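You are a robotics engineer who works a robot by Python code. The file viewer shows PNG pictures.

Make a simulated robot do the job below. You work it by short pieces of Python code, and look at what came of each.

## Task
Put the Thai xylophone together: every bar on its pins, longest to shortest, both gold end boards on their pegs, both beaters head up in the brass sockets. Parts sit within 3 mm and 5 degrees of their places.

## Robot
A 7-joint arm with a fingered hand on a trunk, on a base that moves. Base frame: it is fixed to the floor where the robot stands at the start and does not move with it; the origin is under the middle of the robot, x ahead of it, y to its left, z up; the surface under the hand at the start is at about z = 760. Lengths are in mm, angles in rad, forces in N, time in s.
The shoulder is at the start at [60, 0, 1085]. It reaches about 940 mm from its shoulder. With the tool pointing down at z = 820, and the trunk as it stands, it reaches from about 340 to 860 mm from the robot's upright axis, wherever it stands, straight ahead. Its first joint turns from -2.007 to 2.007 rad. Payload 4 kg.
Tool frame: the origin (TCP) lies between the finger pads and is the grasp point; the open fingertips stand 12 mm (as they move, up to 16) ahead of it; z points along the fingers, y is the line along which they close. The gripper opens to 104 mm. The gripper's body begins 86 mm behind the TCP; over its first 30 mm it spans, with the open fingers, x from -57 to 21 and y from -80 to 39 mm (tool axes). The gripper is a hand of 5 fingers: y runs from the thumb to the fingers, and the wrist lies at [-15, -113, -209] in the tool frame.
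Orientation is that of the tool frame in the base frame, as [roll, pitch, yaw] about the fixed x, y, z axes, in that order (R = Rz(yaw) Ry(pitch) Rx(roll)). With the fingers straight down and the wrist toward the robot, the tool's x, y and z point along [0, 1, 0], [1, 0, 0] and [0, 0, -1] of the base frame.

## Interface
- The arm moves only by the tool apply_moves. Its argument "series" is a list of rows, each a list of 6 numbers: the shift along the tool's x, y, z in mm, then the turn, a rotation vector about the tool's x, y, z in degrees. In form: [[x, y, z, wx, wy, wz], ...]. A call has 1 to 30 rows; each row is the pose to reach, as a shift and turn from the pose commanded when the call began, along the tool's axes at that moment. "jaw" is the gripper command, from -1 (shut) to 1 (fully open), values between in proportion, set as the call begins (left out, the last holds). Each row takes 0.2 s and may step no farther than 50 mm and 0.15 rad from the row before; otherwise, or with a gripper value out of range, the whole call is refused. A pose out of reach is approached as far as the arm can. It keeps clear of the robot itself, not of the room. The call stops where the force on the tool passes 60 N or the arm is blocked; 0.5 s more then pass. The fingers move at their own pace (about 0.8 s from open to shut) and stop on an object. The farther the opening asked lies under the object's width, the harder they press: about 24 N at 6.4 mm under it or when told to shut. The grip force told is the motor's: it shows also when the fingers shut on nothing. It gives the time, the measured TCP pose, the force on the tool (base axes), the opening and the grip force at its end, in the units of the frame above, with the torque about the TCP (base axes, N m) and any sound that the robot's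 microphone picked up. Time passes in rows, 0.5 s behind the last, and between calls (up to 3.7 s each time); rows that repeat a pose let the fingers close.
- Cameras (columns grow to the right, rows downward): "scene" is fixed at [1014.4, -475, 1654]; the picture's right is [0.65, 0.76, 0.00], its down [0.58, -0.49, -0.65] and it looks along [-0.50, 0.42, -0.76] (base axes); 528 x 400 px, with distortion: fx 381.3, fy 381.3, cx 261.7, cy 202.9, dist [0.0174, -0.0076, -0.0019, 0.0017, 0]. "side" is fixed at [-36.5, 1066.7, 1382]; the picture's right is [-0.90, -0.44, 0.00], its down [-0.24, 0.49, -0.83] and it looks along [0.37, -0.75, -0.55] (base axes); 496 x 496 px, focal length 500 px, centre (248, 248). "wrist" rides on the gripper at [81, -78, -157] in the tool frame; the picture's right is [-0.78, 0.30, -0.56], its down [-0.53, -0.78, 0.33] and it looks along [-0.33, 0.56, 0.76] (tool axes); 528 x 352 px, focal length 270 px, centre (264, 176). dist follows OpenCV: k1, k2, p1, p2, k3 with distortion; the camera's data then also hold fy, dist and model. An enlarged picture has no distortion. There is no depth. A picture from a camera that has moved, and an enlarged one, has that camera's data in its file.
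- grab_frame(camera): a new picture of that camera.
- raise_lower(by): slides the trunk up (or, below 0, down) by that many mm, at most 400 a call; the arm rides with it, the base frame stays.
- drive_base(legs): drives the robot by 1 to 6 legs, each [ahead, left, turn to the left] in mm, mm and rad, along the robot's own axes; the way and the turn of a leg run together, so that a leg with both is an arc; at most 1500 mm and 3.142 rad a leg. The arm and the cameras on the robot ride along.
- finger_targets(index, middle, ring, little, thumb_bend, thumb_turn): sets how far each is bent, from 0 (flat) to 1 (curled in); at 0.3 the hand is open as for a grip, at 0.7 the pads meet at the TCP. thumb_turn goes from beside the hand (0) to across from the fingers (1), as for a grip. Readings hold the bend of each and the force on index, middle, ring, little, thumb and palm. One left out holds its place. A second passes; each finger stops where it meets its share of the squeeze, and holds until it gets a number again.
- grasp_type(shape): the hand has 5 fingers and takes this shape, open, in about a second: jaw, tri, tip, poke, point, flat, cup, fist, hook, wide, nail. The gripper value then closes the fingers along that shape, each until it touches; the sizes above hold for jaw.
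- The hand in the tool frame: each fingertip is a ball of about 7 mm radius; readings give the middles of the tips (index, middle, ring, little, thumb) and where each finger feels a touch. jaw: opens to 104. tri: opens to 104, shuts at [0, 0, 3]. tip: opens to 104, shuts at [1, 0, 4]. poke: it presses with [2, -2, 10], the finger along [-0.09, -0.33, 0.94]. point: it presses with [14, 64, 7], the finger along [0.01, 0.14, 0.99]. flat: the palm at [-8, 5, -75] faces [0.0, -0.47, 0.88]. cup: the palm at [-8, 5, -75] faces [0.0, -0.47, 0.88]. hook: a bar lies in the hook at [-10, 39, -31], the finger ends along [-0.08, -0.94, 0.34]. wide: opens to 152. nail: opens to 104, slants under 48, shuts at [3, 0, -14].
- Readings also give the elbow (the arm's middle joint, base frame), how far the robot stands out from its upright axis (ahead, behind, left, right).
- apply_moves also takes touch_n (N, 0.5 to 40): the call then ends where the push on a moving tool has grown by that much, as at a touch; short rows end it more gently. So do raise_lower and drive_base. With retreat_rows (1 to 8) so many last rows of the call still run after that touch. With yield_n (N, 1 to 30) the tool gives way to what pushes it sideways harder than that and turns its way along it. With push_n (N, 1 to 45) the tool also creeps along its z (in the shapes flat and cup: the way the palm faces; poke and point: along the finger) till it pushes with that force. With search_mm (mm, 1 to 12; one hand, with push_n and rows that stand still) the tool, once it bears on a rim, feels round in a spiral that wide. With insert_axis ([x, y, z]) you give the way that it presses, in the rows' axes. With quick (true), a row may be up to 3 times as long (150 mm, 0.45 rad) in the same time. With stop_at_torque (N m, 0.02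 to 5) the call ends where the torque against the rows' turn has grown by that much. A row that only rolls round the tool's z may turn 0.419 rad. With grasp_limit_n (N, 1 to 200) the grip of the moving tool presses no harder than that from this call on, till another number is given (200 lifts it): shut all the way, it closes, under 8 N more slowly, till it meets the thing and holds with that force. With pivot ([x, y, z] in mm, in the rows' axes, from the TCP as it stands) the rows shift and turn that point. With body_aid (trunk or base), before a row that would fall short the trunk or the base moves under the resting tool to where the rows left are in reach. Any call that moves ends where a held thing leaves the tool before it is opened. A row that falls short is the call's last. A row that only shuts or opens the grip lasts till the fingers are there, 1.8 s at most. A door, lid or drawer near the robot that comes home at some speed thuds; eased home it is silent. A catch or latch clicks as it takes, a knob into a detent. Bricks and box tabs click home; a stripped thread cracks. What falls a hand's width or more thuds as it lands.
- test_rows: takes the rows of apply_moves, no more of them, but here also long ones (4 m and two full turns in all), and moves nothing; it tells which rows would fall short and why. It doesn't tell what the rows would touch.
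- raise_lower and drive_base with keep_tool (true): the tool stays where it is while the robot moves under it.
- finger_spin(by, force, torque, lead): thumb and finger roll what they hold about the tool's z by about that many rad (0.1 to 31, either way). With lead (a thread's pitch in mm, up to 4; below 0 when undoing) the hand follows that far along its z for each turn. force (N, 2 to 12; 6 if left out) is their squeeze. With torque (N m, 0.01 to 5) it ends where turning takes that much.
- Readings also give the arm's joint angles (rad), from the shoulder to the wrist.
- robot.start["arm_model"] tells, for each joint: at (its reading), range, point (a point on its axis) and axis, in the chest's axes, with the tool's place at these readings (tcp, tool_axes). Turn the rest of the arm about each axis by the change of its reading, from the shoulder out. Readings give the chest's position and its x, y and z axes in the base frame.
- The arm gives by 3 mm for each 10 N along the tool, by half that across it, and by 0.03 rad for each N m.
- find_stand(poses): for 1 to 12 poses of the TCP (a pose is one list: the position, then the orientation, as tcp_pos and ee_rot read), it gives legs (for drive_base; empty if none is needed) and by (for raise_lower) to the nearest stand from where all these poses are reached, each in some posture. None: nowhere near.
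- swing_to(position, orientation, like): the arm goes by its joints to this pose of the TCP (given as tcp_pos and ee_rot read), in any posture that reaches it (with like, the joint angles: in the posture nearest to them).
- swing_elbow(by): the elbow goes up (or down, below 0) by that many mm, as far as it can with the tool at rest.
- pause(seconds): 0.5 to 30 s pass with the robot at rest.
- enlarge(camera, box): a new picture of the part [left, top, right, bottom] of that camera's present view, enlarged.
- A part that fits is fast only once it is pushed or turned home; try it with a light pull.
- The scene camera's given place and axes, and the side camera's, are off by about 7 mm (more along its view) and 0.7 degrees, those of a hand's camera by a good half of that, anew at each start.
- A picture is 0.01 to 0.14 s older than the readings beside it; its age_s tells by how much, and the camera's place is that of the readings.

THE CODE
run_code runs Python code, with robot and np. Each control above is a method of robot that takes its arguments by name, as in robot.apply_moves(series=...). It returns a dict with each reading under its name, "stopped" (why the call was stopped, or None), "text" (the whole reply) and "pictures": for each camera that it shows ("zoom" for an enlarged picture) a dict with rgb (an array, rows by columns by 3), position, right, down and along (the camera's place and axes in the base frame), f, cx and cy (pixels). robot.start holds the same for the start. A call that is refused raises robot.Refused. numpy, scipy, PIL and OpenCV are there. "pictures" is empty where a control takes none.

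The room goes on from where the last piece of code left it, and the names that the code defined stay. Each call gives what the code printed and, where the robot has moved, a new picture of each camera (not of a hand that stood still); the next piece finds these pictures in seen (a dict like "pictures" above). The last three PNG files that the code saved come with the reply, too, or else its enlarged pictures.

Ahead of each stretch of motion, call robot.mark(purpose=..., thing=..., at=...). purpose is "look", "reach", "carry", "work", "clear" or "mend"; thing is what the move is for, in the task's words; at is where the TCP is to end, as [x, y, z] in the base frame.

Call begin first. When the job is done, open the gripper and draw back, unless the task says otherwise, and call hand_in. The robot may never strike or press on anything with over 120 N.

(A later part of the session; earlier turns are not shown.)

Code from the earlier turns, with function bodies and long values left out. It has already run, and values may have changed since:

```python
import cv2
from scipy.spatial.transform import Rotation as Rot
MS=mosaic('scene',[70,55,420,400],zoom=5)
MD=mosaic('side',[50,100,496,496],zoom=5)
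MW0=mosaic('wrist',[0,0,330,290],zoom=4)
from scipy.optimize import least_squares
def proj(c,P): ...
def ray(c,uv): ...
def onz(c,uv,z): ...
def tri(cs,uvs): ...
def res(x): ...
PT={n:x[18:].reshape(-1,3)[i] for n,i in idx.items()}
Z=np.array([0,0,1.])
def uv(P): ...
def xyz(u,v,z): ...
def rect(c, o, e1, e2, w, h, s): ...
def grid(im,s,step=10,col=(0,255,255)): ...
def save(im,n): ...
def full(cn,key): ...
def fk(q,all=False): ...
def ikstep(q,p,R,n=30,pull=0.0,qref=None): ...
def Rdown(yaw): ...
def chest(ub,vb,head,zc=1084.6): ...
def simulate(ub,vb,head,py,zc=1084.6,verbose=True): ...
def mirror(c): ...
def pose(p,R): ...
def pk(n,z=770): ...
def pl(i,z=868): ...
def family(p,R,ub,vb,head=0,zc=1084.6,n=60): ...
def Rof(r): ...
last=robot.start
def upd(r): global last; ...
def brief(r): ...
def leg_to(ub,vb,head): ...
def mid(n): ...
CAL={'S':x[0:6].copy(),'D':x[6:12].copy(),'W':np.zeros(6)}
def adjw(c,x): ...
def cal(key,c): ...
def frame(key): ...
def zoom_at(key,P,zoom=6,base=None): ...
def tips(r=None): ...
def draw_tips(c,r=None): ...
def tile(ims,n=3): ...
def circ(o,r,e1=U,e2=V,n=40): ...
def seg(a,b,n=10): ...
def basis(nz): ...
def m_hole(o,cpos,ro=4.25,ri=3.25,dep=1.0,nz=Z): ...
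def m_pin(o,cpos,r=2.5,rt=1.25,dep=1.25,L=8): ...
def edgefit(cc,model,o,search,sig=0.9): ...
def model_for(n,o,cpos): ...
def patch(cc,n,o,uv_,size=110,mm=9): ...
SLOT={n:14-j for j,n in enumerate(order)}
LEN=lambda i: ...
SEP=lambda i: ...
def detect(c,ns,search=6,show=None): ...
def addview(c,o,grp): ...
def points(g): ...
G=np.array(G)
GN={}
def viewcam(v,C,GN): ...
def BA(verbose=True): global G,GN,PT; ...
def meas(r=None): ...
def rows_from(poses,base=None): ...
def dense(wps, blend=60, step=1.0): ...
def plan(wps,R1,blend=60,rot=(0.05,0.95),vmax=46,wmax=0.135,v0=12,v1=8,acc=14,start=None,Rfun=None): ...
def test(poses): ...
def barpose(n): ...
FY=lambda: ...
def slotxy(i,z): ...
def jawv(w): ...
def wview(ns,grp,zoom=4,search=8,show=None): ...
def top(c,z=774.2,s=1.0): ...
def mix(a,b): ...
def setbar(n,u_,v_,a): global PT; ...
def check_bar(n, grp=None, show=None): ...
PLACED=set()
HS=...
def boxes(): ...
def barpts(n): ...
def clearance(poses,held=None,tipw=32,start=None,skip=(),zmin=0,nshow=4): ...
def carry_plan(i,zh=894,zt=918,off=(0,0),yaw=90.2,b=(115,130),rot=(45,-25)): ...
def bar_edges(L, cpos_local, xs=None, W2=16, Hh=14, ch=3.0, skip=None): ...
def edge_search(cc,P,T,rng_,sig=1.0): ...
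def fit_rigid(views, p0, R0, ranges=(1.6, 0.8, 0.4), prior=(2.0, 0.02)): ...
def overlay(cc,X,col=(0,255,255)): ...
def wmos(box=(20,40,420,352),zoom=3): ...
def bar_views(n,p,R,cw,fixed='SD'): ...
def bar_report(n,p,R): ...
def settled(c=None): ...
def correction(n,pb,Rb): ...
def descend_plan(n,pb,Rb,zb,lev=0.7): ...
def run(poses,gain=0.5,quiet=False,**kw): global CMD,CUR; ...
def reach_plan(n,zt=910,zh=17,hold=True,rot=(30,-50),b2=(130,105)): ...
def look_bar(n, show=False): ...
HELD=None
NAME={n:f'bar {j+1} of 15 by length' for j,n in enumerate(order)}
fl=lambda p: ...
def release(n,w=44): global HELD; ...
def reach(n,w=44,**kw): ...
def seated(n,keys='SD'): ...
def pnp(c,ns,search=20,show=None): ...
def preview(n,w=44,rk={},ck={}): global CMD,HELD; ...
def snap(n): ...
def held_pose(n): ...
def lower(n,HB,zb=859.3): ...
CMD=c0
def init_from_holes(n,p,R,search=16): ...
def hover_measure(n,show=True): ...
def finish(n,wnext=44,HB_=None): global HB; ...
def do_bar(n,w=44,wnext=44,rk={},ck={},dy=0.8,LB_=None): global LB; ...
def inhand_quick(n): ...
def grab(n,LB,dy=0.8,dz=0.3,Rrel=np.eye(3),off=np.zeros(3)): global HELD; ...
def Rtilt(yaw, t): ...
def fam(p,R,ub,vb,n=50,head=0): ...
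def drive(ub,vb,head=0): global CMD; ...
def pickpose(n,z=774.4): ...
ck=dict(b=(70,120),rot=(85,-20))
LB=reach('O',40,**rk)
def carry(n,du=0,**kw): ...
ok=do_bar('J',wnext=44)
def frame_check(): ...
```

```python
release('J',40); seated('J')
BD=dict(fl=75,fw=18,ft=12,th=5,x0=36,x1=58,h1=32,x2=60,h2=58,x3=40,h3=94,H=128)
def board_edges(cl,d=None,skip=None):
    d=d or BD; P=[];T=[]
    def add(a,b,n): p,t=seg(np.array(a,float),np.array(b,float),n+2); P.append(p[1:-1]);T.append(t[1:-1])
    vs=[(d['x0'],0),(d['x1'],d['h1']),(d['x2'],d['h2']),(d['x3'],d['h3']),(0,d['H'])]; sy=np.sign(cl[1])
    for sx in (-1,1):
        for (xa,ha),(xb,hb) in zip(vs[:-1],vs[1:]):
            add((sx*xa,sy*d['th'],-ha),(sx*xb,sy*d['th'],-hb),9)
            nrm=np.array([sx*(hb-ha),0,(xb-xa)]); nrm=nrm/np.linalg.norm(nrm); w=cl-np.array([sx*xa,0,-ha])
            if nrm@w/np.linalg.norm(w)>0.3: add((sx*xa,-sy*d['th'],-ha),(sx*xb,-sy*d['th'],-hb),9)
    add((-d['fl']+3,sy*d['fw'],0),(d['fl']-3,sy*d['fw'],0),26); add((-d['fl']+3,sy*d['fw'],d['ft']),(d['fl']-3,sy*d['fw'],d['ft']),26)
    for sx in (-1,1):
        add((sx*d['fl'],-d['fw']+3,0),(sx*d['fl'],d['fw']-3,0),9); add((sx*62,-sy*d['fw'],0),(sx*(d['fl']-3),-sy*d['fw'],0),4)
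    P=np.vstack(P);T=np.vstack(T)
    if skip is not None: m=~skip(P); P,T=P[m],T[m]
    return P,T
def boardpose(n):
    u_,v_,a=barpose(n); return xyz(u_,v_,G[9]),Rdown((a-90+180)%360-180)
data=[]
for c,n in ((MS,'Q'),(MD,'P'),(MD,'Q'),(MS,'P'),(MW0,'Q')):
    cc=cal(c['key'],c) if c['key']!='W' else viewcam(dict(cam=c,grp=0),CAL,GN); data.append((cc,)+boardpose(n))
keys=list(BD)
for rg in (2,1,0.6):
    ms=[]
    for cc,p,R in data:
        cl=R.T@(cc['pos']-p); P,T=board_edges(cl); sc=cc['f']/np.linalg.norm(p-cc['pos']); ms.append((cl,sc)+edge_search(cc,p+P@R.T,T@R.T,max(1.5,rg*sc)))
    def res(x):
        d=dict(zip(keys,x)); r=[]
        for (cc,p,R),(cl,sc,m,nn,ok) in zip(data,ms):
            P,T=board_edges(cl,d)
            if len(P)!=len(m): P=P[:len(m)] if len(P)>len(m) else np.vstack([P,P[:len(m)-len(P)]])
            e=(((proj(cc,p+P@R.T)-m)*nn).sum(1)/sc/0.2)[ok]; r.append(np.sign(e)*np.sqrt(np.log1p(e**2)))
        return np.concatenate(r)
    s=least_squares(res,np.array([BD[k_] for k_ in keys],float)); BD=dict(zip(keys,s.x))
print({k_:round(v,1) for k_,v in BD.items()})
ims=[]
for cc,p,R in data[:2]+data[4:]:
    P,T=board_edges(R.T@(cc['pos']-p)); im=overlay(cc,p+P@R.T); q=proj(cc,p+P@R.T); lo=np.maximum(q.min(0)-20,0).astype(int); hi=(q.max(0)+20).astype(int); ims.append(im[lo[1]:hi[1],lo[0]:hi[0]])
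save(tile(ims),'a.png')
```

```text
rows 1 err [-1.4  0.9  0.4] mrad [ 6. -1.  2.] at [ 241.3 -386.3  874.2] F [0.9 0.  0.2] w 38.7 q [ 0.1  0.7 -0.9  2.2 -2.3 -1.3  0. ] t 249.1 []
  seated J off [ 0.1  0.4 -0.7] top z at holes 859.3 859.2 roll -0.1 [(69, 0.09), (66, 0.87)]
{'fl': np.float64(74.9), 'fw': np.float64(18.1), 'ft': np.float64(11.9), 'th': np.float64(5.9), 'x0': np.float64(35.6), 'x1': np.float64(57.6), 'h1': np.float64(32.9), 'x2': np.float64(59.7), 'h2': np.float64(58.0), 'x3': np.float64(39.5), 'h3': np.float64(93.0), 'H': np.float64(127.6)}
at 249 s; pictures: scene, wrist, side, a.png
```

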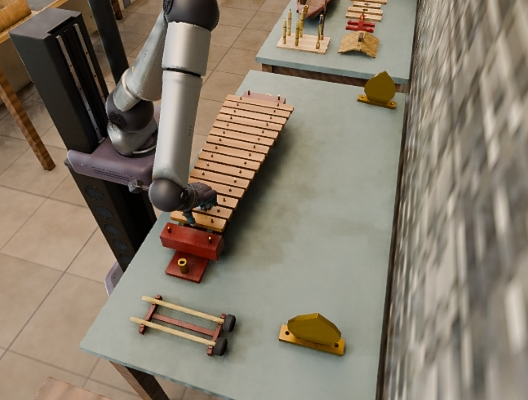

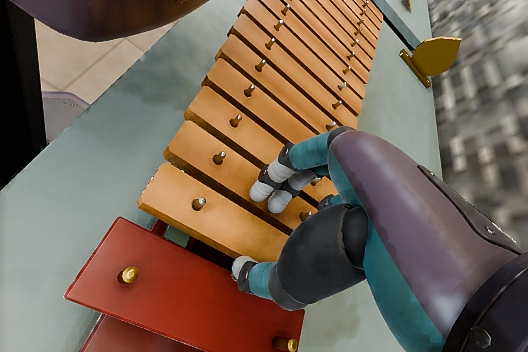

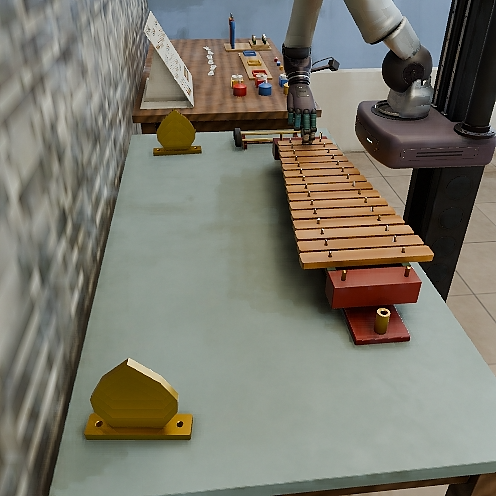

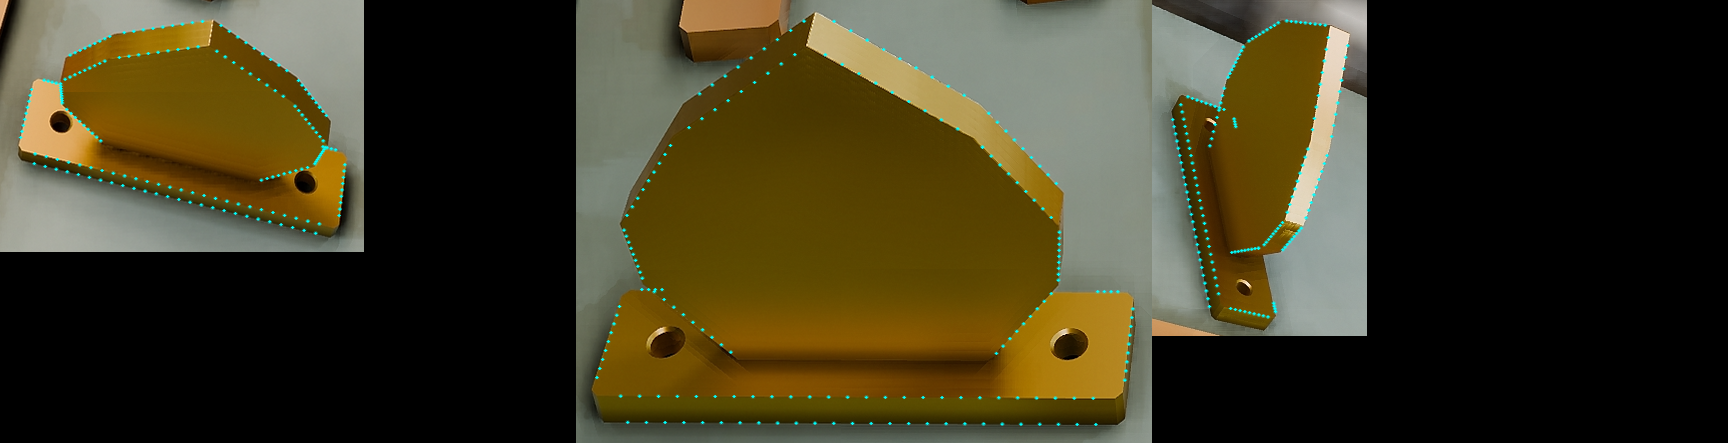

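```python
NAME['Q']='right gold end board'; NAME['P']='left gold end board'
BD=dict(fl=75,fw=18,ft=12,th=6,x0=36,x1=58,h1=33,x2=60,h2=58,x3=40,h3=93,H=128)
def plate_dist(X):
    # X in the board frame (z down); distance to the plate
    vs=np.array([(0,0),(BD['x0'],0),(BD['x1'],BD['h1']),(BD['x2'],BD['h2']),(BD['x3'],BD['h3']),(0,BD['H'])],float)
    q=np.c_[np.abs(X[:,0]),-X[:,2]]; dm=np.full(len(X),1e9); ins=np.ones(len(X),bool)
    for a,b in zip(vs[:-1],vs[1:]):
        e=b-a; t=np.clip((q-a)@e/(e@e),0,1); dm=np.minimum(dm,np.linalg.norm(q-a-t[:,None]*e,axis=1)); ins&=(e[0]*(q[:,1]-a[1])-e[1]*(q[:,0]-a[0]))>=0
    d2=np.where(ins,0,dm); return np.hypot(d2,np.maximum(np.abs(X[:,1])-BD['th'],0))
def plate_clear(poses,bp,w):
    S_=np.vstack([HS,[(9,w/2+7,4,7.5),(-9,w/2+7,4,7.5),(0,-w/2-7.5,3.5,8)]]); out=[]
    for j,(p,R) in enumerate(poses):
        d=plate_dist((p+S_[:,:3]@R.T-bp[0])@bp[1])-S_[:,3]; out.append((round(float(d.min()),1),j,int(d.argmin())))
    return min(out)
def boardpts(t,hg=96):
    P=[(x_,y_,z_) for x_ in np.linspace(-75,75,31) for y_ in (-18,0,18) for z_ in (0,12)]+[(sx*60,0,-h) for sx in (-1,1) for h in (33,58)]
    P=(np.array(P)+[0,0,hg])@Rot.from_euler('y',-t,degrees=True).as_matrix(); return np.c_[P,np.zeros(len(P))]
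def board_grasp(bp,t,hg=93):
    R=bp[1]@Rot.from_euler('y',-t,degrees=True).as_matrix(); return bp[0]+Z*hg-R[:,2]*3+R[:,1]*0.5,R
TQ=22; bp=boardpose('Q'); gp,Rg=board_grasp(bp,TQ); p0=CMD[0]
pre=gp-Rg[:,2]*75; hov=gp-Rg[:,2]*14
ps=plan([np.r_[p0[:2],950],pre+Z*12,hov],Rg,blend=[(65,120),(120,62)],rot=(35,-60),v0=16,v1=8)
print(len(ps),clearance(ps,tipw=40,skip=('Qplate','Qplate2','Qplate3','Qtip')),plate_clear(ps+[(gp,Rg)],bp,40),plate_clear([(gp,Rg)],bp,40))
def pegpose(s,zfoot):
    a,b=PT[f'g{s}0'],PT[f'g{s}1']; return np.r_[((a+b)/2)[:2],zfoot],Rdown(90+FY())
tp_,Rt_=board_grasp(pegpose('R',887),TQ)
t=test(ps+[(gp,Rg),(gp+Z*125,Rg),(tp_+Z*12,Rt_),(tp_-Z*30,Rt_)]); print(t.split('\n')[0])
if t.startswith('every'):
    robot.mark(purpose='reach',thing=NAME['Q'],at=fl(gp)); r=run(ps,jaw=jawv(40))
```

```text
14 [('O', (6.5, 0, 18)), ('J', (9.0, 0, 20)), ('frame', (19.8, 0, 20)), ('blockR', (20.2, 0, 20))] (3.2, 14, 10) (3.2, 0, 10)
every row is in reach
 rows 14 err [ 1.2 -2.4 -0.1] mrad [-2.  3. -2.] at [ 598.9 -586.2  880.6] F [0.  0.  0.6] w 38.7 q [ 0.5  1.3 -0.6  0.7 -1.9 -1.7  0.4] t 252.8 []
at 253 s; pictures: scene, wrist, side
```

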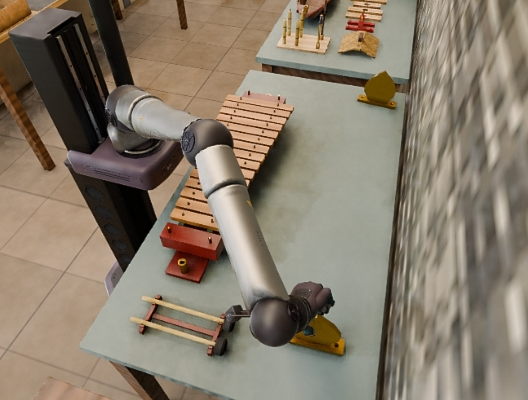

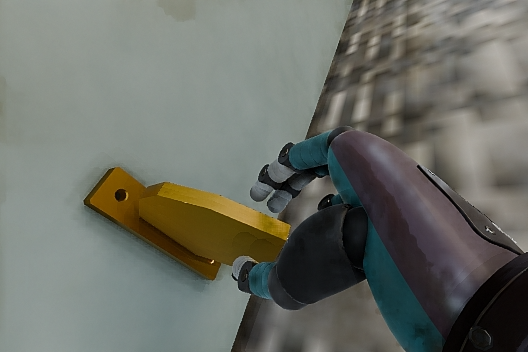

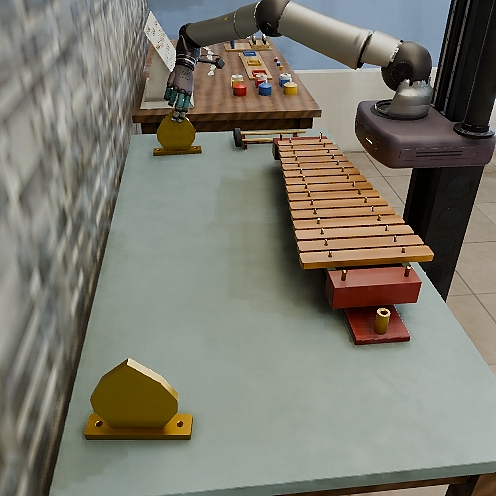

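```python
def board_views(p,R,cw,fixed='SD',hs=10,wskip=None):
    vs=[]; cs=([cw] if cw is not None else [])+[cal(key,zoom_at(key,p-R[:,2]*40,5)) for key in fixed]
    for c in cs:
        W_=c['key']=='W'; pts=[]; cl=R.T@(c['pos']-p)
        for sx in ((1,) if W_ else (1,-1)):
            o=p+R[:,0]*58*sx; px,s=edgefit(c,m_hole(o,c['pos'],5.75,4.75,1.0,nz=-R[:,2]),o,hs*(2 if W_ else 1))
            if px is not None and s>0.9: pts.append((np.array([58.*sx,0,0]),px))
        sk=(lambda P:((P[:,0]<0)&(P[:,2]<-1))|(P[:,0]<-50)|((P[:,0]<60)&(P[:,1]>10))) if W_ else (lambda P:(P[:,2]<-95)|((P[:,1]*cl[1]<0)&(abs(P[:,1])>10)&(P[:,0]*cl[0]<0)))
        P,T=board_edges(cl,skip=sk); vs.append((c,P,T,pts,0.1 if W_ else 0.2))
    return vs
def look_board(n):
    cw=cal('W',wmos((40,120,340,320),3)); p,R=boardpose(n); vs=board_views(p,R,cw,'')
    pb,Rb,sd,q=fit_rigid(vs,p,R,ranges=(3,1.6,.8,.4),prior=(2,0.006)); print('  look',uv(pb-p),np.degrees(uv(Rot.from_matrix(Rb@R.T).as_rotvec())),q,len(vs[0][3]))
    return pb,Rb,overlay(cw,pb+vs[0][1]@Rb.T)
pb,Rb,im=look_board('Q')
save(tile([cv2.resize(im,None,fx=.7,fy=.7,interpolation=cv2.INTER_AREA),draw_tips(zoom_at('D',CMD[0],6))],2),'a.png')
```

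```text
look [ 0.78 -1.1  -1.34] [-0.3   0.66 -0.08] [(109, 0.78)] 1
at 253 s; pictures: a.png
```

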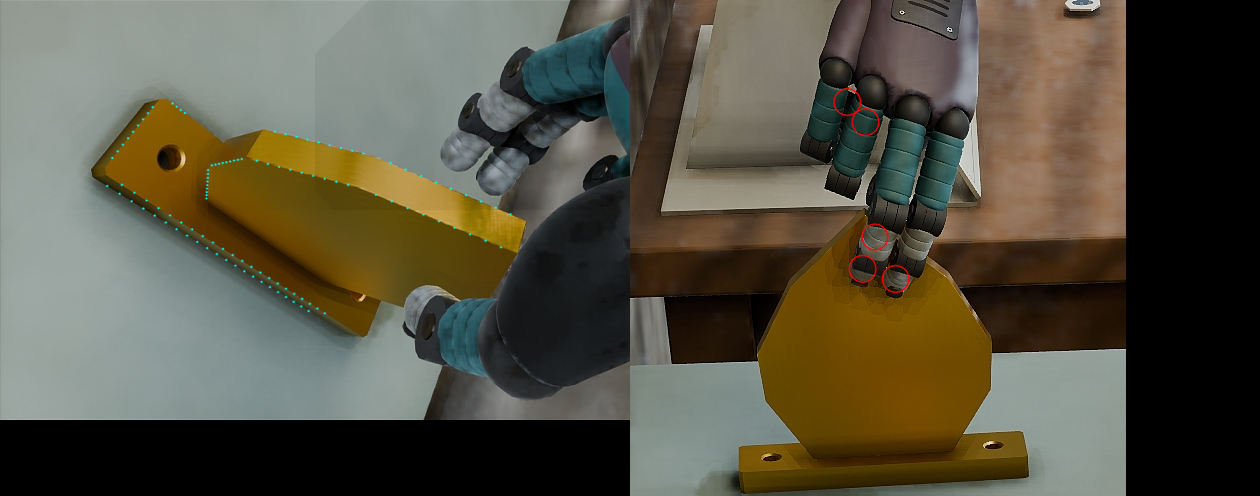

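```python
def grab_board(n,pb,t,gf=13):
    global HELD
    Rb=boardpose(n)[1]; gp,Rg=board_grasp((pb,Rb),t,96); pc,Rc=settled(); a=Rot.from_matrix(Rg@Rc.T).as_rotvec()*0.4
    tt=CMD[0]+gp-pc; R1=Rot.from_rotvec(a).as_matrix()@CMD[1]; d=CMD[0]-tt
    r=run([(tt+d*f_,R1) for f_ in (0.6,0.2,0.02,0)],touch_n=4,gain=0.2); assert r['stopped'] is None
    r=run([CMD],jaw=-1,grasp_limit_n=gf,gain=0.2,quiet=True); print('  grip',r['grip_width'],r['finger forces'],r.get('touch')); HELD=n
    assert 4<r['grip_width']<15 and min(r['finger forces'][j] for j in (0,1,4))>1.5
def carry_board(n,s,t,zt=1002,b=(110,130)):
    tp_,Rt_=board_grasp(pegpose(s,887),t,96); p0=CMD[0]
    ps=plan([np.r_[p0[:2],zt],np.r_[tp_[:2],zt],tp_],Rt_,blend=[b,(110,zt-tp_[2])],rot=(30,-30),v0=9,v1=6,acc=9,vmax=40)
    cl=clearance(ps,boardpts(t),tipw=12,zmin=885); tx=test(ps).split('\n')[0]; print('  carry',len(ps),cl,tx)
    assert tx.startswith('every') and cl[0][1][0]>6
    robot.mark(purpose='carry',thing=NAME[n],at=fl(tp_-Z*30)); r=run(ps); assert r['stopped'] is None; print(r['finger forces'],r.get('touch'))
def board_report(s,p,R):
    o=[uv(p+R@np.array([58*sx,0,12])-PT[f'g{s}{j}']) for sx,j in ((1,0),(-1,1))]
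    print('  hole-peg near',o[0],'far',o[1],'roll %.2f'%np.degrees(R[2,1])); return o
def board_init(t,pt,Rt):
    R=Rt@Rot.from_euler('y',t,degrees=True).as_matrix(); return pt+Rt[:,2]*3-Rt[:,1]*0.5+R[:,2]*96,R
def measure_board(n,s,t,fixed,pins,init=None,show=True):
    c=wmos((20,60,380,352),3); cw=pnp(c,pins,18); pt,Rt=settled(c); p,R=init or board_init(t,pt,Rt)
    if init is None:
        o=p+R[:,0]*58; px,sc=edgefit(cw,m_hole(o,cw['pos'],5.75,4.75,1.0),o,36); d=onz(cw,px,o[2])-o; print('  near hole off',uv(d),sc)
        rv=np.cross(R[:,2],d)/96; Rd=Rot.from_rotvec(rv).as_matrix(); p=p+d; R=Rd@R
    pb,Rb=p,R
    for it in range(2):
        vs=board_views(pb,Rb,cw,fixed); pb,Rb,sd,q=fit_rigid(vs,pb,Rb,ranges=(3,2,1.2,.8,.5) if it==0 else (1.2,.6),prior=(4,0.05))
    print('  all',q,[len(v[3]) for v in vs],end=''); o=board_report(s,pb,Rb)
    if show: save(tile([cv2.resize(overlay(cw,pb+vs[0][1]@Rb.T),None,fx=.6,fy=.6,interpolation=cv2.INTER_AREA)]+[overlay(v[0],pb+v[1]@Rb.T) for v in vs[1:]]),'h.png')
    return pb,Rb,o
grab_board('Q',pb,TQ); carry_board('Q','R',TQ)
BQ=measure_board('Q','R',TQ,'SD',['n1','n2','n3','n4','sR'])
```

```text
rows 4 err [-1.   0.1  1.1] mrad [ 0.  3. -2.] at [ 602.2 -583.3  870.5] F [-0.9 -0.7  0.3] w 38.7 q [ 0.5  1.3 -0.6  0.6 -1.9 -1.7  0.4] t 253.9 []
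  grip 5.4 [6.4, 6.4, 0.0, 0.1, 12.8, 0.0] [[8.9, 3.8, 3.6], [-8.9, 3.8, 3.8], None, None, [0.2, -8.3, 2.8]]
  carry 17 [('pegR', (12.4, 16, 42)), ('J', (26.8, 16, 26)), ('blockR', (31.8, 16, 28)), ('frame', (32.2, 16, 32))] every row is in reach
 rows 17 err [ 1.9  0.3 -0.4] mrad [-2.  0. -1.] at [ 242.6 -443.   985.4] F [-0.1 -0.1 -2.2] w 5.3 q [ 0.2  0.3 -1.   2.1 -2.4 -1.5 -0.2] t 260.7 []
[6.0, 7.0, 0.0, 0.0, 13.1, 0.1] [[7.4, 4.8, 3.9], [-9.3, 2.4, 3.7], None, None, [-0.3, -7.9, 3.9]]
  pnp [-0.8  1.1 -0.1] [2. 1. 1.] {'n1': 0.4, 'n2': 0.3, 'n3': 0.5, 'sR': 0.1}
  near hole off [-0.84  1.32  0.  ] 1.0800942682006078
  all [(109, 1.1), (131, 0.69), (122, 0.73)] [1, 2, 2]  hole-peg near [-0.33  0.37 12.74] far [-0.43 -4.69 11.39] roll -0.77
at 261 s; pictures: scene, wrist, side, h.png
```

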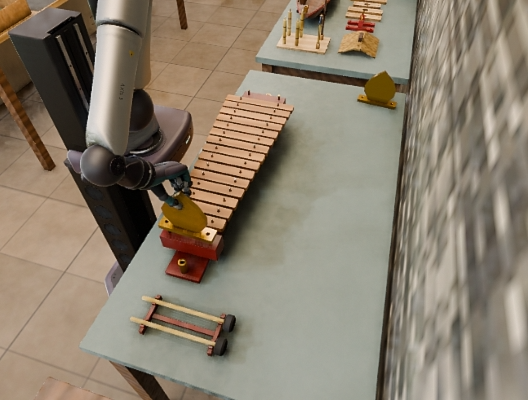

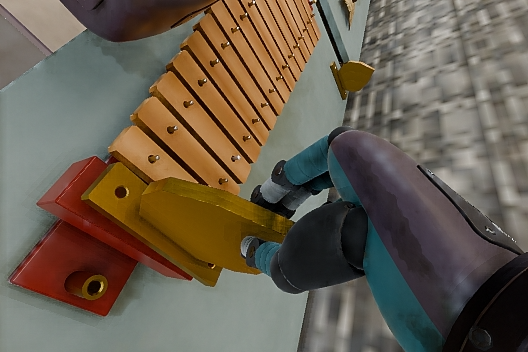

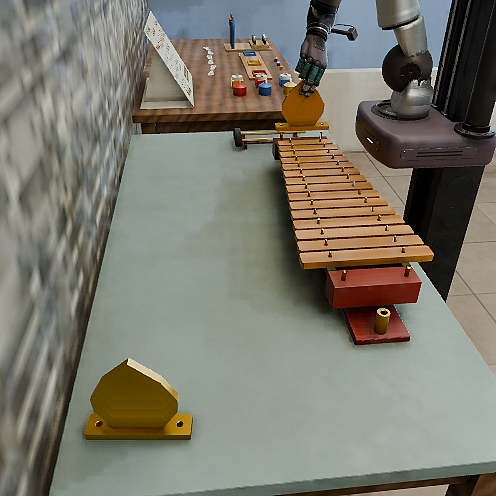

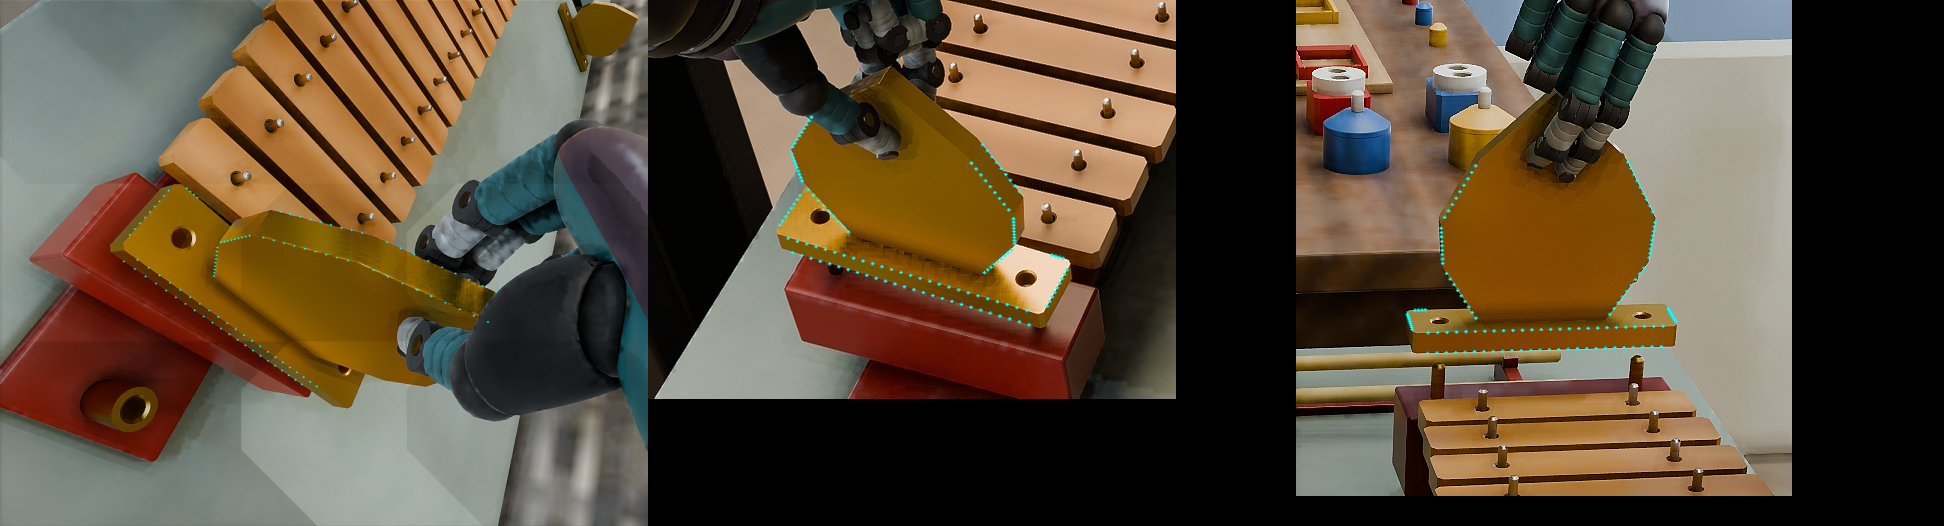

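```python
def board_move(s,pb,Rb,zb,lev=0.7):
    cb=pb+Rb[:,2]*12; tg,Rt=pegpose(s,cb[2]); d=tg-cb; dR=Rot.from_matrix(Rt@Rb.T).as_rotvec()*np.array([lev,lev,1]); Rd=Rot.from_rotvec(dR).as_matrix()
    ps_,_=settled(); p1=CMD[0]+d+(Rd@(ps_-cb)-(ps_-cb)); R1=Rd@CMD[1]; gap=cb[2]-G[5]; drop=cb[2]-zb; z1=max(gap-4.5,0)
    print('  corr',uv(d),np.degrees(uv(dR)),'gap %.1f'%gap)
    poses=[(CMD[0]+(p1-CMD[0])*0.6-Z*z1*0.35,Rot.from_rotvec(dR*.6).as_matrix()@CMD[1]),(p1-Z*z1,R1)]
    m=int(np.ceil((drop-z1)/4.0)); return poses+[(p1-Z*(z1+(drop-z1)*(j+1)/m),R1) for j in range(m)]
def moved(pb,Rb,c0):
    c1=settled(); R=c1[1]@c0[1].T; return c1[0]+R@(pb-c0[0]),R@Rb
pins=['n1','n2','n3','sR']
c0=settled(); run(board_move('R',BQ[0],BQ[1],844)[:2],gain=0.2)
BQ=measure_board('Q','R',TQ,'SD',pins,init=moved(BQ[0],BQ[1],c0),show=False)
if max(np.linalg.norm(o[:2]) for o in BQ[2])<2.8:
    c0=settled(); r=run(board_move('R',BQ[0],BQ[1],844),touch_n=4,gain=0.2)
    BQ=measure_board('Q','R',TQ,'SD',pins,init=moved(BQ[0],BQ[1],c0))
```

```text
corr [0.38 2.16 0.  ] [ 0.53 -0.48  2.5 ] gap 12.1
 rows 2 err [ 0.1 -0.2 -0.3] mrad [ 2. -5. -2.] at [ 241.1 -442.1  977.8] F [-0.3 -0.7 -2.3] w 5.8 q [ 0.3  0.4 -1.   2.1 -2.4 -1.5 -0.2] t 261.6 []
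  pnp [-0.   0.8 -0.4] [1. 0. 2.] {'n1': 0.0, 'n2': 0.0, 'n3': 0.0, 'sR': 0.1}
  all [(119, 0.48), (131, 0.63), (134, 0.7)] [1, 2, 2]  hole-peg near [ 0.53 -2.62  4.63] far [ 0.51 -1.08  4.33] roll -0.90
  corr [-0.52  1.85  0.  ] [ 0.63 -0.1  -0.76] gap 4.5
STOPPED stopped in row 9: the force on the tool changed by as much as was asked; the commanded pose now lies on the row's line, as far along as the tool got at [ 239.61 -440.67  953.74]
time: 264.5
tcp_pos: [440.3, -243.0, 954.3]
ee_rot: [3.122, 0.394, -2.544]
wrist_force: [0.9, 0.4, -1.6]
torque: [0.0, 0.0, -0.02]
grip_width: 5.9
gripper_force: 13.1
shape: tri
bend: [0.69, 0.69, 1.0, 1.0, 0.65, 1.0]
finger forces: [6.3, 6.9, 0.0, 0.1, 13.2, 0.1]
fingertips: [[8.1, 8.5, 3.2], [-8.5, 7.4, 2.8], [-25.3, -3.7, -65.7], [-37.1, -6.0, -70.6], [-0.5, -14.1, 2.3]]
touch: [[7.7, 2.1, 5.1], [-9.3, 3.5, 3.7], -, -, [-1.0, -9.4, 3.1]]
joint angles: [0.302, 0.45, -0.939, 2.157, -2.339, -1.496, -0.307]
elbow: [320.1, -168.4, 1401.1]
joints allow a turn about the tool's z of: [1.745, -2.793]
trunk travel left (down, up): [-665.0, 325.0]
robot x, y, heading: [126.0, -240.4, 0.563]
stands out: [300.0, 276.0, 276.0, 352.0]
chest position: [125.7, -241.0, 1084.4]
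chest axes: [[0.8459, 0.5333, -0.0008], [-0.5333, 0.8459, 0.0001], [0.0007, 0.0004, 1.0]]
stopped in row 9: the force on the tool changed by as much as was asked; the commanded pose now lies on the row's line, as far along as the tool got
  pnp [ 0.1  0.5 -0.5] [-1. -0.  1.] {'n1': 0.1, 'n2': 0.1, 'n3': 0.1, 'sR': 0.1}
  all [(106, 0.47), (122, 0.68), (115, 0.7)] [1, 2, 2]  hole-peg near [ -0.48  -0.39 -19.71] far [ -0.48   0.02 -19.76] roll -0.27
at 265 s; pictures: scene, wrist, side, h.png
```

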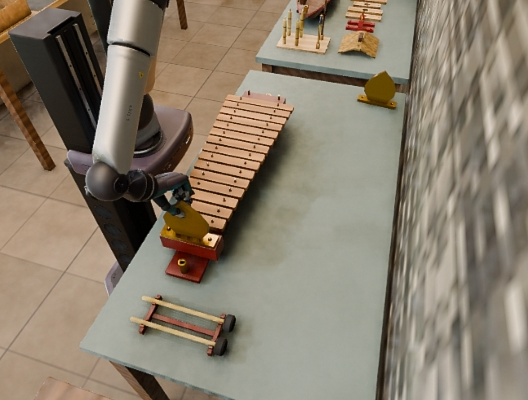

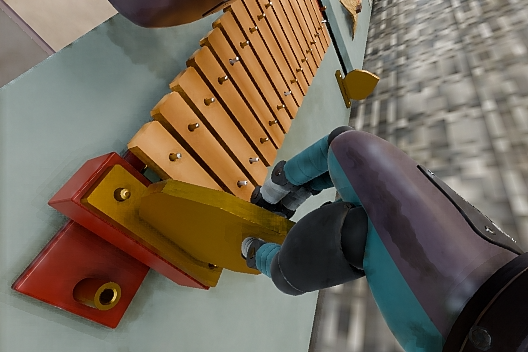

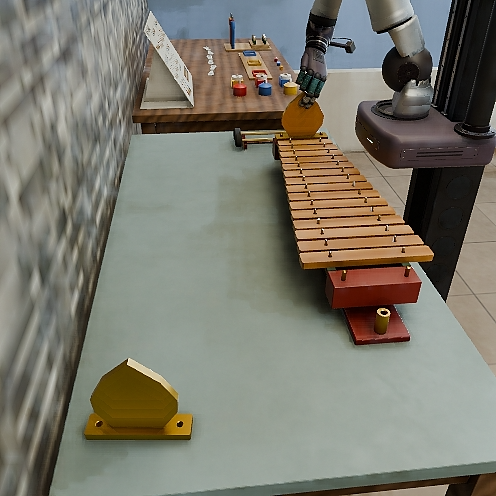

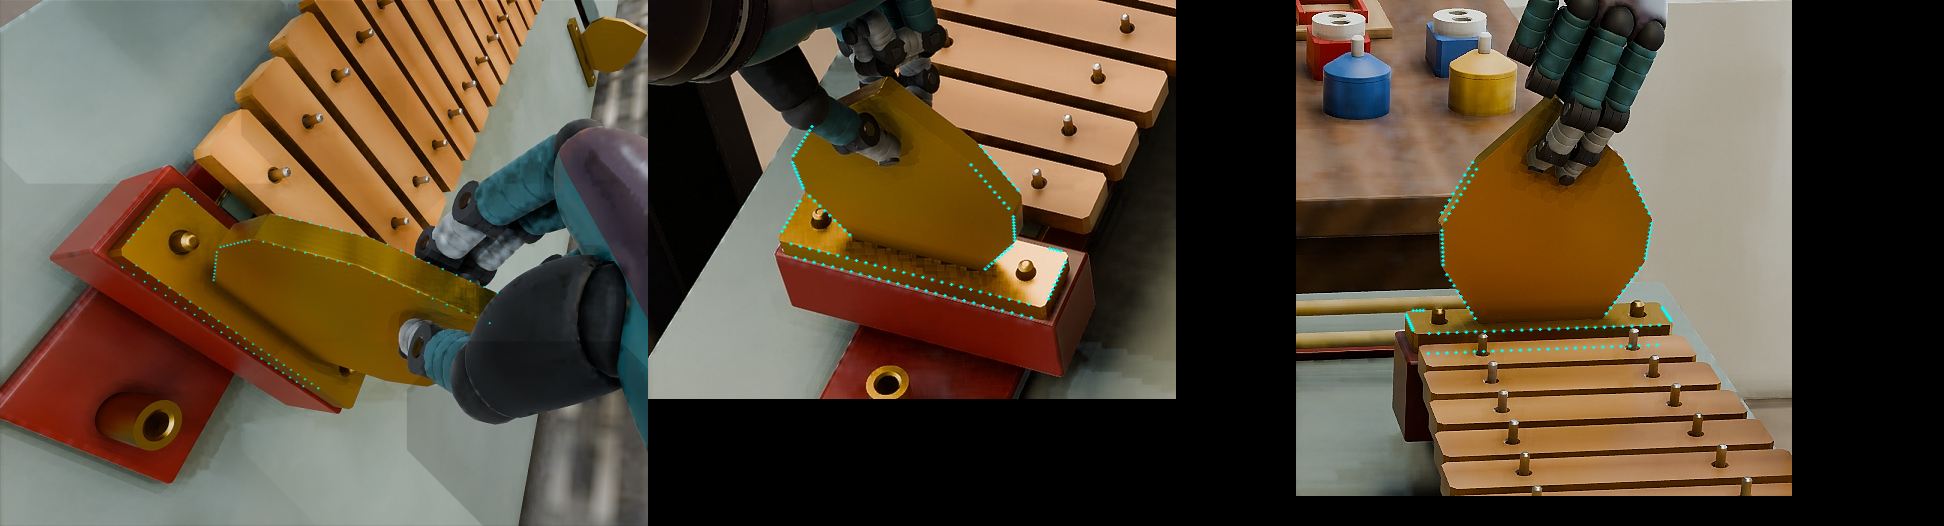

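```python
def let_go_board(n,w=40,up=62):
    global HELD
    t=CMD[0]+Z*up+(-CMD[1][:,2]*[1,1,0])*40
    robot.mark(purpose='clear',thing=NAME[n],at=fl(t))
    r=run([CMD]+plan([t],CMD[1],v0=16,v1=16),jaw=jawv(w)); PLACED.add(n); HELD=None
TP=12; bpP=boardpose('P'); gpP,RgP=board_grasp(bpP,TP,97); print(plate_clear([(gpP,RgP)],bpP,40))
print(fam(gpP,RgP,-45,45,60)); print(fam(*board_grasp(pegpose('L',857),TP,97),-45,45,60))
let_go_board('Q')
p,R=pegpose('R',857.3); vs=board_views(p,R,None); pb,Rb,sd,q=fit_rigid(vs,p,R); print(q,end=''); board_report('R',pb,Rb)
robot.mark(purpose='reach',thing=NAME['P'],at=fl(gpP)); drive(-45,48)
save(np.zeros((8,8,3),np.uint8),'h.png')
```

```text
(9.3, 0, 10)
[[  -0.74    1.36   -0.94    0.72   -1.54   -1.06    1.52 1157.25  267.85  275.34]
 [  -0.68    1.3    -0.72    0.72   -1.75   -0.99    1.53 1176.96  276.31  258.18]
 [  -0.61    1.26   -0.46    0.72   -2.     -0.9     1.56 1193.3   287.7   234.93]
 [  -0.34    1.24    0.3     0.72   -2.86   -0.74    1.82 1199.86  325.54  156.76]
 [  -0.34    1.24    0.3     0.72   -2.86   -0.74    1.82 1199.86  325.55  156.75]]
[[  -1.62    1.4    -1.9     2.5    -1.36   -2.01    0.73 1144.08   -3.73  389.49]
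 [  -1.75    1.     -1.81    2.5    -1.52   -1.59    0.67 1275.22  -38.05  333.92]
 [  -0.61   -0.05   -0.27    2.5    -2.     -0.59    0.88 1434.38    0.63   35.47]
 [   0.84   -0.11    1.13    2.5    -1.9    -0.7     0.81 1432.57  -12.05   74.09]
 [   1.95    0.07    2.31    2.5    -2.04   -0.55    0.91 1433.95    5.25   22.66]]
 rows 5 err [-0.2 -0.3 -1.1] mrad [-1. -2.  2.] at [ 224.1 -442.2 1014.7] F [ 0.1 -0.2  0.1] w 40.2 q [ 0.2  0.2 -1.   2.1 -2.5 -1.6 -0.1] t 266.9 []
[(125, 0.65), (115, 0.68)]  hole-peg near [ -0.48  -0.18 -19.87] far [ -0.48   0.11 -19.9 ] roll 0.06
drive None [-45.19  49.79   0.  ] head -0.34 tcp [ 203.27 -121.93 1014.48] vs reading [-0.66  1.12 -0.62] t 269.2
at 269 s; pictures: scene, wrist, side, h.png
```

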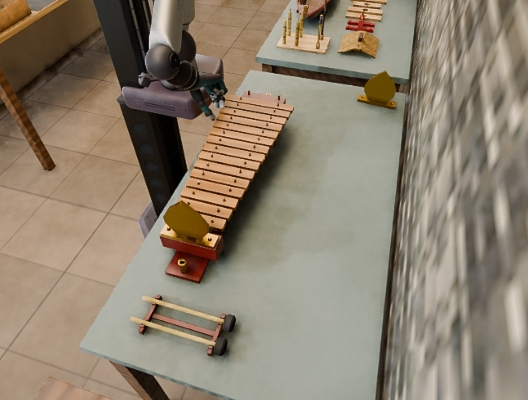

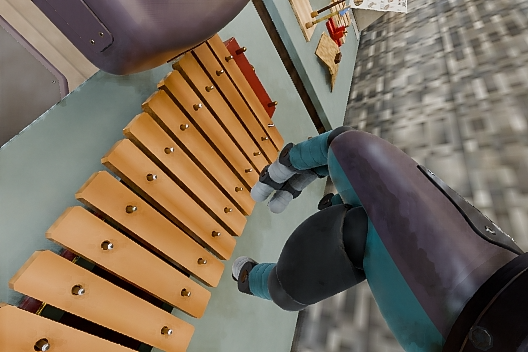

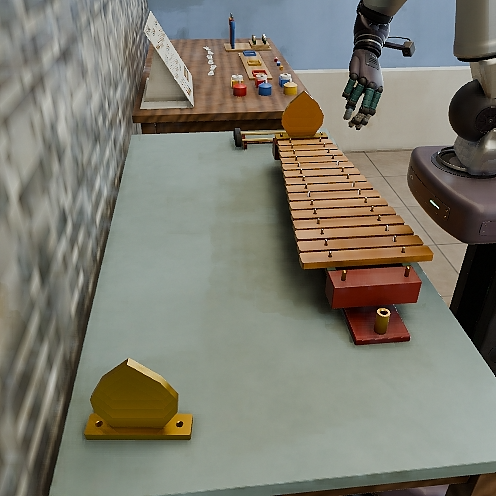

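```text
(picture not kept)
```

```python
gp,Rg=board_grasp(bpP,TP,96); pre=gp-Rg[:,2]*95; hov=gp-Rg[:,2]*14
ps=plan([pre,hov],Rg,blend=[(110,78)],rot=(10,-80),v0=16,v1=8)
dn=[(ps[j][0]*(1-f_)+ps[j+1][0]*f_,ps[j][1]) for j in range(len(ps)-1) for f_ in (.25,.5,.75,1)]
pcl=plate_clear(dn,bpP,40); print(len(ps),clearance(ps,tipw=40,skip=('Pplate','Pplate2','Pplate3','Ptip')),pcl)
tp_,Rt_=board_grasp(pegpose('L',887),TP,96)
t=test(ps+[(gp,Rg),(gp+Z*125,Rg),(tp_+Z*15,Rt_),(tp_-Z*30,Rt_),(tp_+Z*35,Rt_)]); print(t.split('\nfingertips')[0])
if t.startswith('every') and pcl[0]>8:
    robot.mark(purpose='reach',thing=NAME['P'],at=fl(gp)); r=run(ps,jaw=jawv(40))
    pb,Rb,im=look_board('P')
    if np.linalg.norm(pb-bpP[0])<3:
        grab_board('P',pb,TP); carry_board('P','L',TP)
        pins=['n14','n13','n12','sL']
        BP=measure_board('P','L',TP,'SD',pins)
    else: save(im,'a.png')
```

```text
20 [('wall', (91.9, 19, 11)), ('chest', (93.7, 0, 0)), ('Pfoot', (99.7, 19, 18)), ('pinf12', (116.4, 5, 18))] (12.8, 68, 19)
every row is in reach
 rows 20 err [-0.   2.7 -1.4] mrad [-4.  5. -2.] at [642.5 443.1 883.1] F [0.6 0.1 0.8] w 40.2 q [-0.6  1.2 -0.5  0.8 -2.  -0.9  1.6] t 273.8 []
  look [-0.74  0.77 -2.23] [-0.06  0.25 -0.09] [(107, 0.8)] 1
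 rows 4 err [ 0.6 -0.2  0.4] mrad [-3.  3. -1.] at [645.3 439.3 869.8] F [0.9 1.4 0.8] w 40.2 q [-0.6  1.2 -0.5  0.8 -2.  -0.9  1.5] t 275.6 []
  grip 6.2 [6.3, 6.3, 0.0, 0.0, 12.5, 0.1] [[8.8, 3.3, 3.6], [-9.3, 2.8, 4.0], None, None, [0.6, -9.6, 2.2]]
  carry 19 [('pegL', (12.5, 18, 180)), ('M', (27.6, 18, 202)), ('blockL', (31.9, 18, 22)), ('frame', (32.6, 18, 34))] every row is in reach
 rows 19 err [-0.7  0.5 -1.2] mrad [ 1. -3. -2.] at [237.5 226.9 984.8] F [ 0.3  0.8 -1.7] w 5.0 q [-0.8 -0.2 -0.5  2.5 -2.3 -0.6  1.1] t 283.4 []
[5.6, 7.6, 0.1, 0.1, 13.2, 0.0] [[9.4, 3.0, 3.8], [-7.4, 1.7, 4.1], None, None, [1.6, -10.3, 3.5]]
  pnp [ 0.5 -0.5  0.1] [-2. -1. -2.] {'n14': 0.2, 'n13': 0.1, 'sL': 20.8}
  near hole off [1.38 6.22 0.  ] 1.1564838316228738
  all [(109, 1.18), (135, 0.93), (129, 0.31)] [1, 2, 2]  hole-peg near [ 0.24  6.14 12.52] far [-0.27 -5.25 11.51] roll 2.52
at 283 s; pictures: scene, wrist, side, h.png
```

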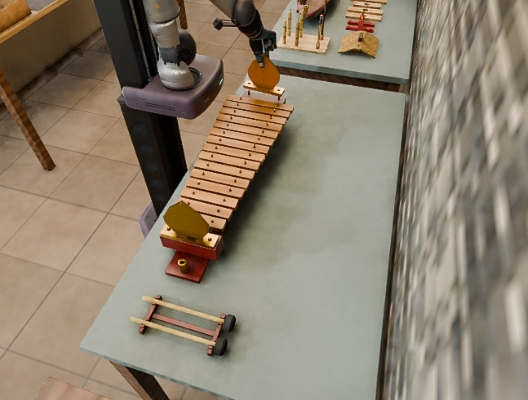

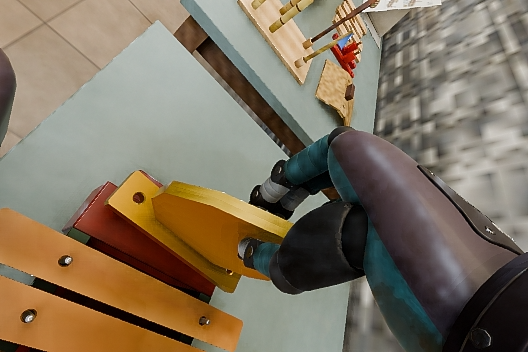

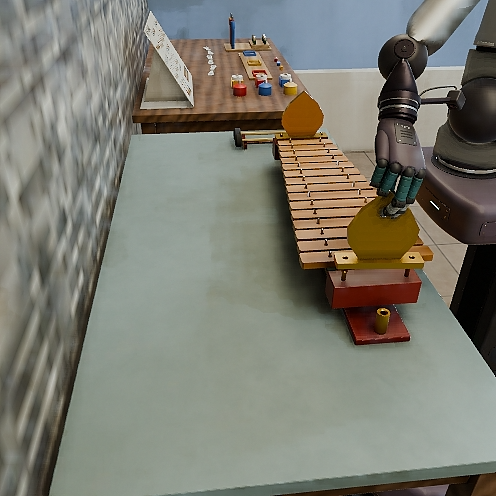

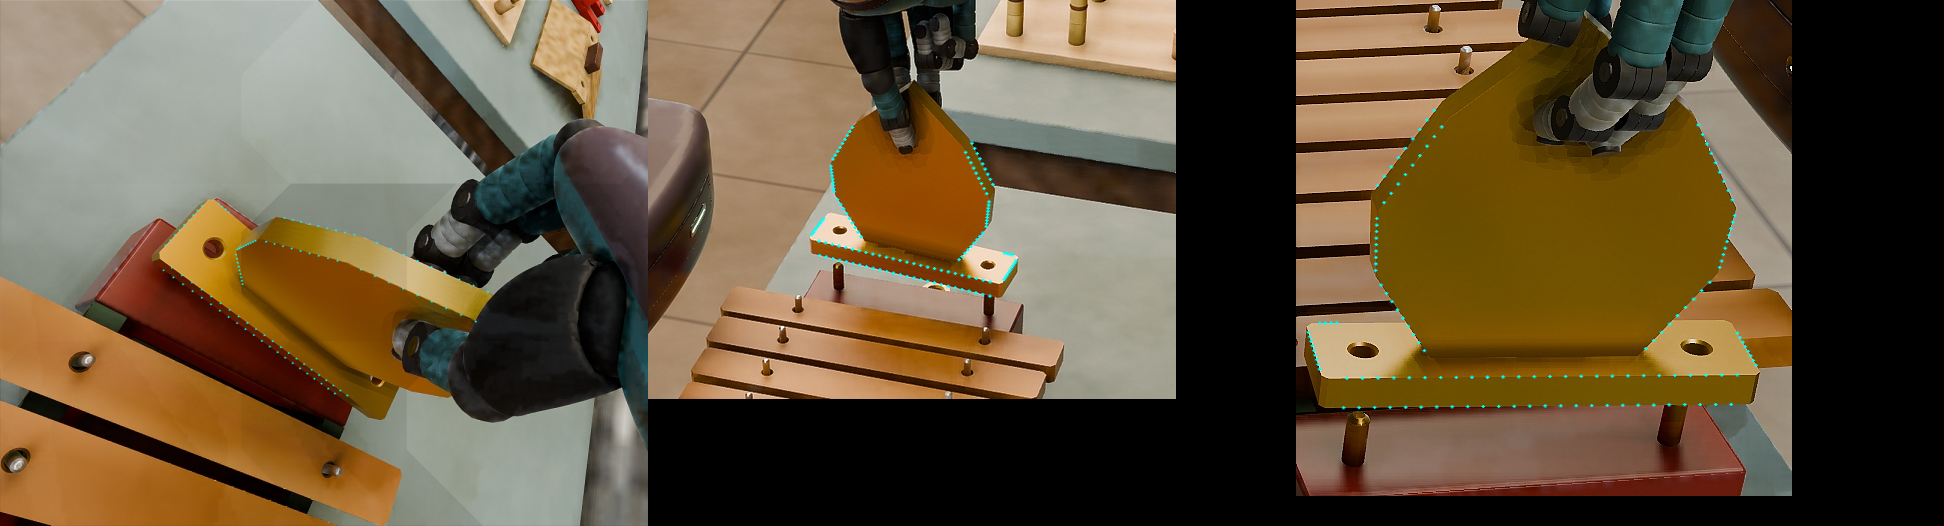

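```python
pins=['n14','n13','n12','f14']
c0=settled(); ps=board_move('L',BP[0],BP[1],844)[:2]; print(test(ps).split('\n')[0]); run(ps,gain=0.2)
BP=measure_board('P','L',TP,'SD',pins,init=moved(BP[0],BP[1],c0),show=False); print(last['fingertips'],last['finger forces'])
if max(np.linalg.norm(o[:2]) for o in BP[2])<2.8 and min(o[2] for o in BP[2])>1.5:
    c0=settled(); r=run(board_move('L',BP[0],BP[1],844),touch_n=4,gain=0.2)
    BP=measure_board('P','L',TP,'SD',pins,init=moved(BP[0],BP[1],c0))
else: save(np.zeros((8,8,3),np.uint8),'h.png')
```

```text
corr [ 0.01 -0.45  0.  ] [-1.78 -0.27  5.65] gap 12.0
every row is in reach
 rows 2 err [ 1.2 -1.  -0. ] mrad [2. 3. 0.] at [238.3 228.4 977.7] F [ 0.4  0.  -1.6] w 5.0 q [-0.9 -0.1 -0.5  2.4 -2.3 -0.7  1. ] t 284.2 []
  pnp [-0.2  0.1 -0. ] [ 0.  1. -0.] {'n14': 0.0, 'f14': 0.0}
  all [(110, 0.33), (136, 0.94), (134, 0.56)] [1, 2, 2]  hole-peg near [-0.4   0.32  5.61] far [-0.41  0.37  4.59] roll 1.08
[[8.6, 7.8, 3.7], [-7.9, 6.4, 4.5], [-25.2, -5.2, -64.4], [-36.8, -6.1, -70.1], [1.3, -15.2, 3.7]] [5.7, 7.5, 0.0, 0.0, 13.3, 0.1]
  corr [ 0.4  -0.34  0.  ] [-0.75 -0.36 -0.02] gap 5.1
STOPPED stopped in row 7: the force on the tool changed by as much as was asked; the commanded pose now lies on the row's line, as far along as the tool got at [237.71 230.4  969.31]
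time: 286.0
tcp_pos: [77.6, 318.3, 969.7]
ee_rot: [-3.098, 0.221, -2.459]
wrist_force: [0.3, 0.4, -1.2]
torque: [0.01, 0.01, 0.02]
grip_width: 5.5
gripper_force: 12.9
shape: tri
bend: [0.69, 0.7, 1.0, 1.0, 0.65, 1.0]
finger forces: [5.1, 8.1, 0.1, 0.1, 13.0, 0.1]
fingertips: [[8.0, 7.8, 4.8], [-7.9, 6.4, 4.5], [-25.2, -5.2, -64.4], [-36.8, -6.1, -70.1], [1.3, -15.2, 3.7]]
touch: [[9.5, 3.6, 4.1], [-8.5, 2.6, 3.7], -, -, [-0.3, -8.7, 2.7]]
joint angles: [-0.864, -0.098, -0.513, 2.454, -2.218, -0.63, 1.002]
elbow: [-21.7, 16.8, 1432.0]
joints allow a turn about the tool's z of: [0.698, -2.269]
trunk travel left (down, up): [-664.0, 326.0]
robot x, y, heading: [-65.1, 17.9, 0.563]
stands out: [326.0, 276.0, 276.0, 276.0]
chest position: [-67.2, 19.1, 1083.5]
chest axes: [[0.8443, 0.5358, -0.0004], [-0.5358, 0.8443, -0.0008], [-0.0001, 0.0009, 1.0]]
stopped in row 7: the force on the tool changed by as much as was asked; the commanded pose now lies on the row's line, as far along as the tool got
  pnp [ 0.  -0.5 -0.1] [-1.  0. -1.] {'n14': 0.0, 'f14': 0.0}
  all [(108, 0.63), (136, 0.9), (129, 0.34)] [1, 2, 2]  hole-peg near [ 0.21 -0.31 -2.86] far [ 0.2   0.57 -3.17] roll 0.41
at 286 s; pictures: scene, wrist, side, h.png
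```

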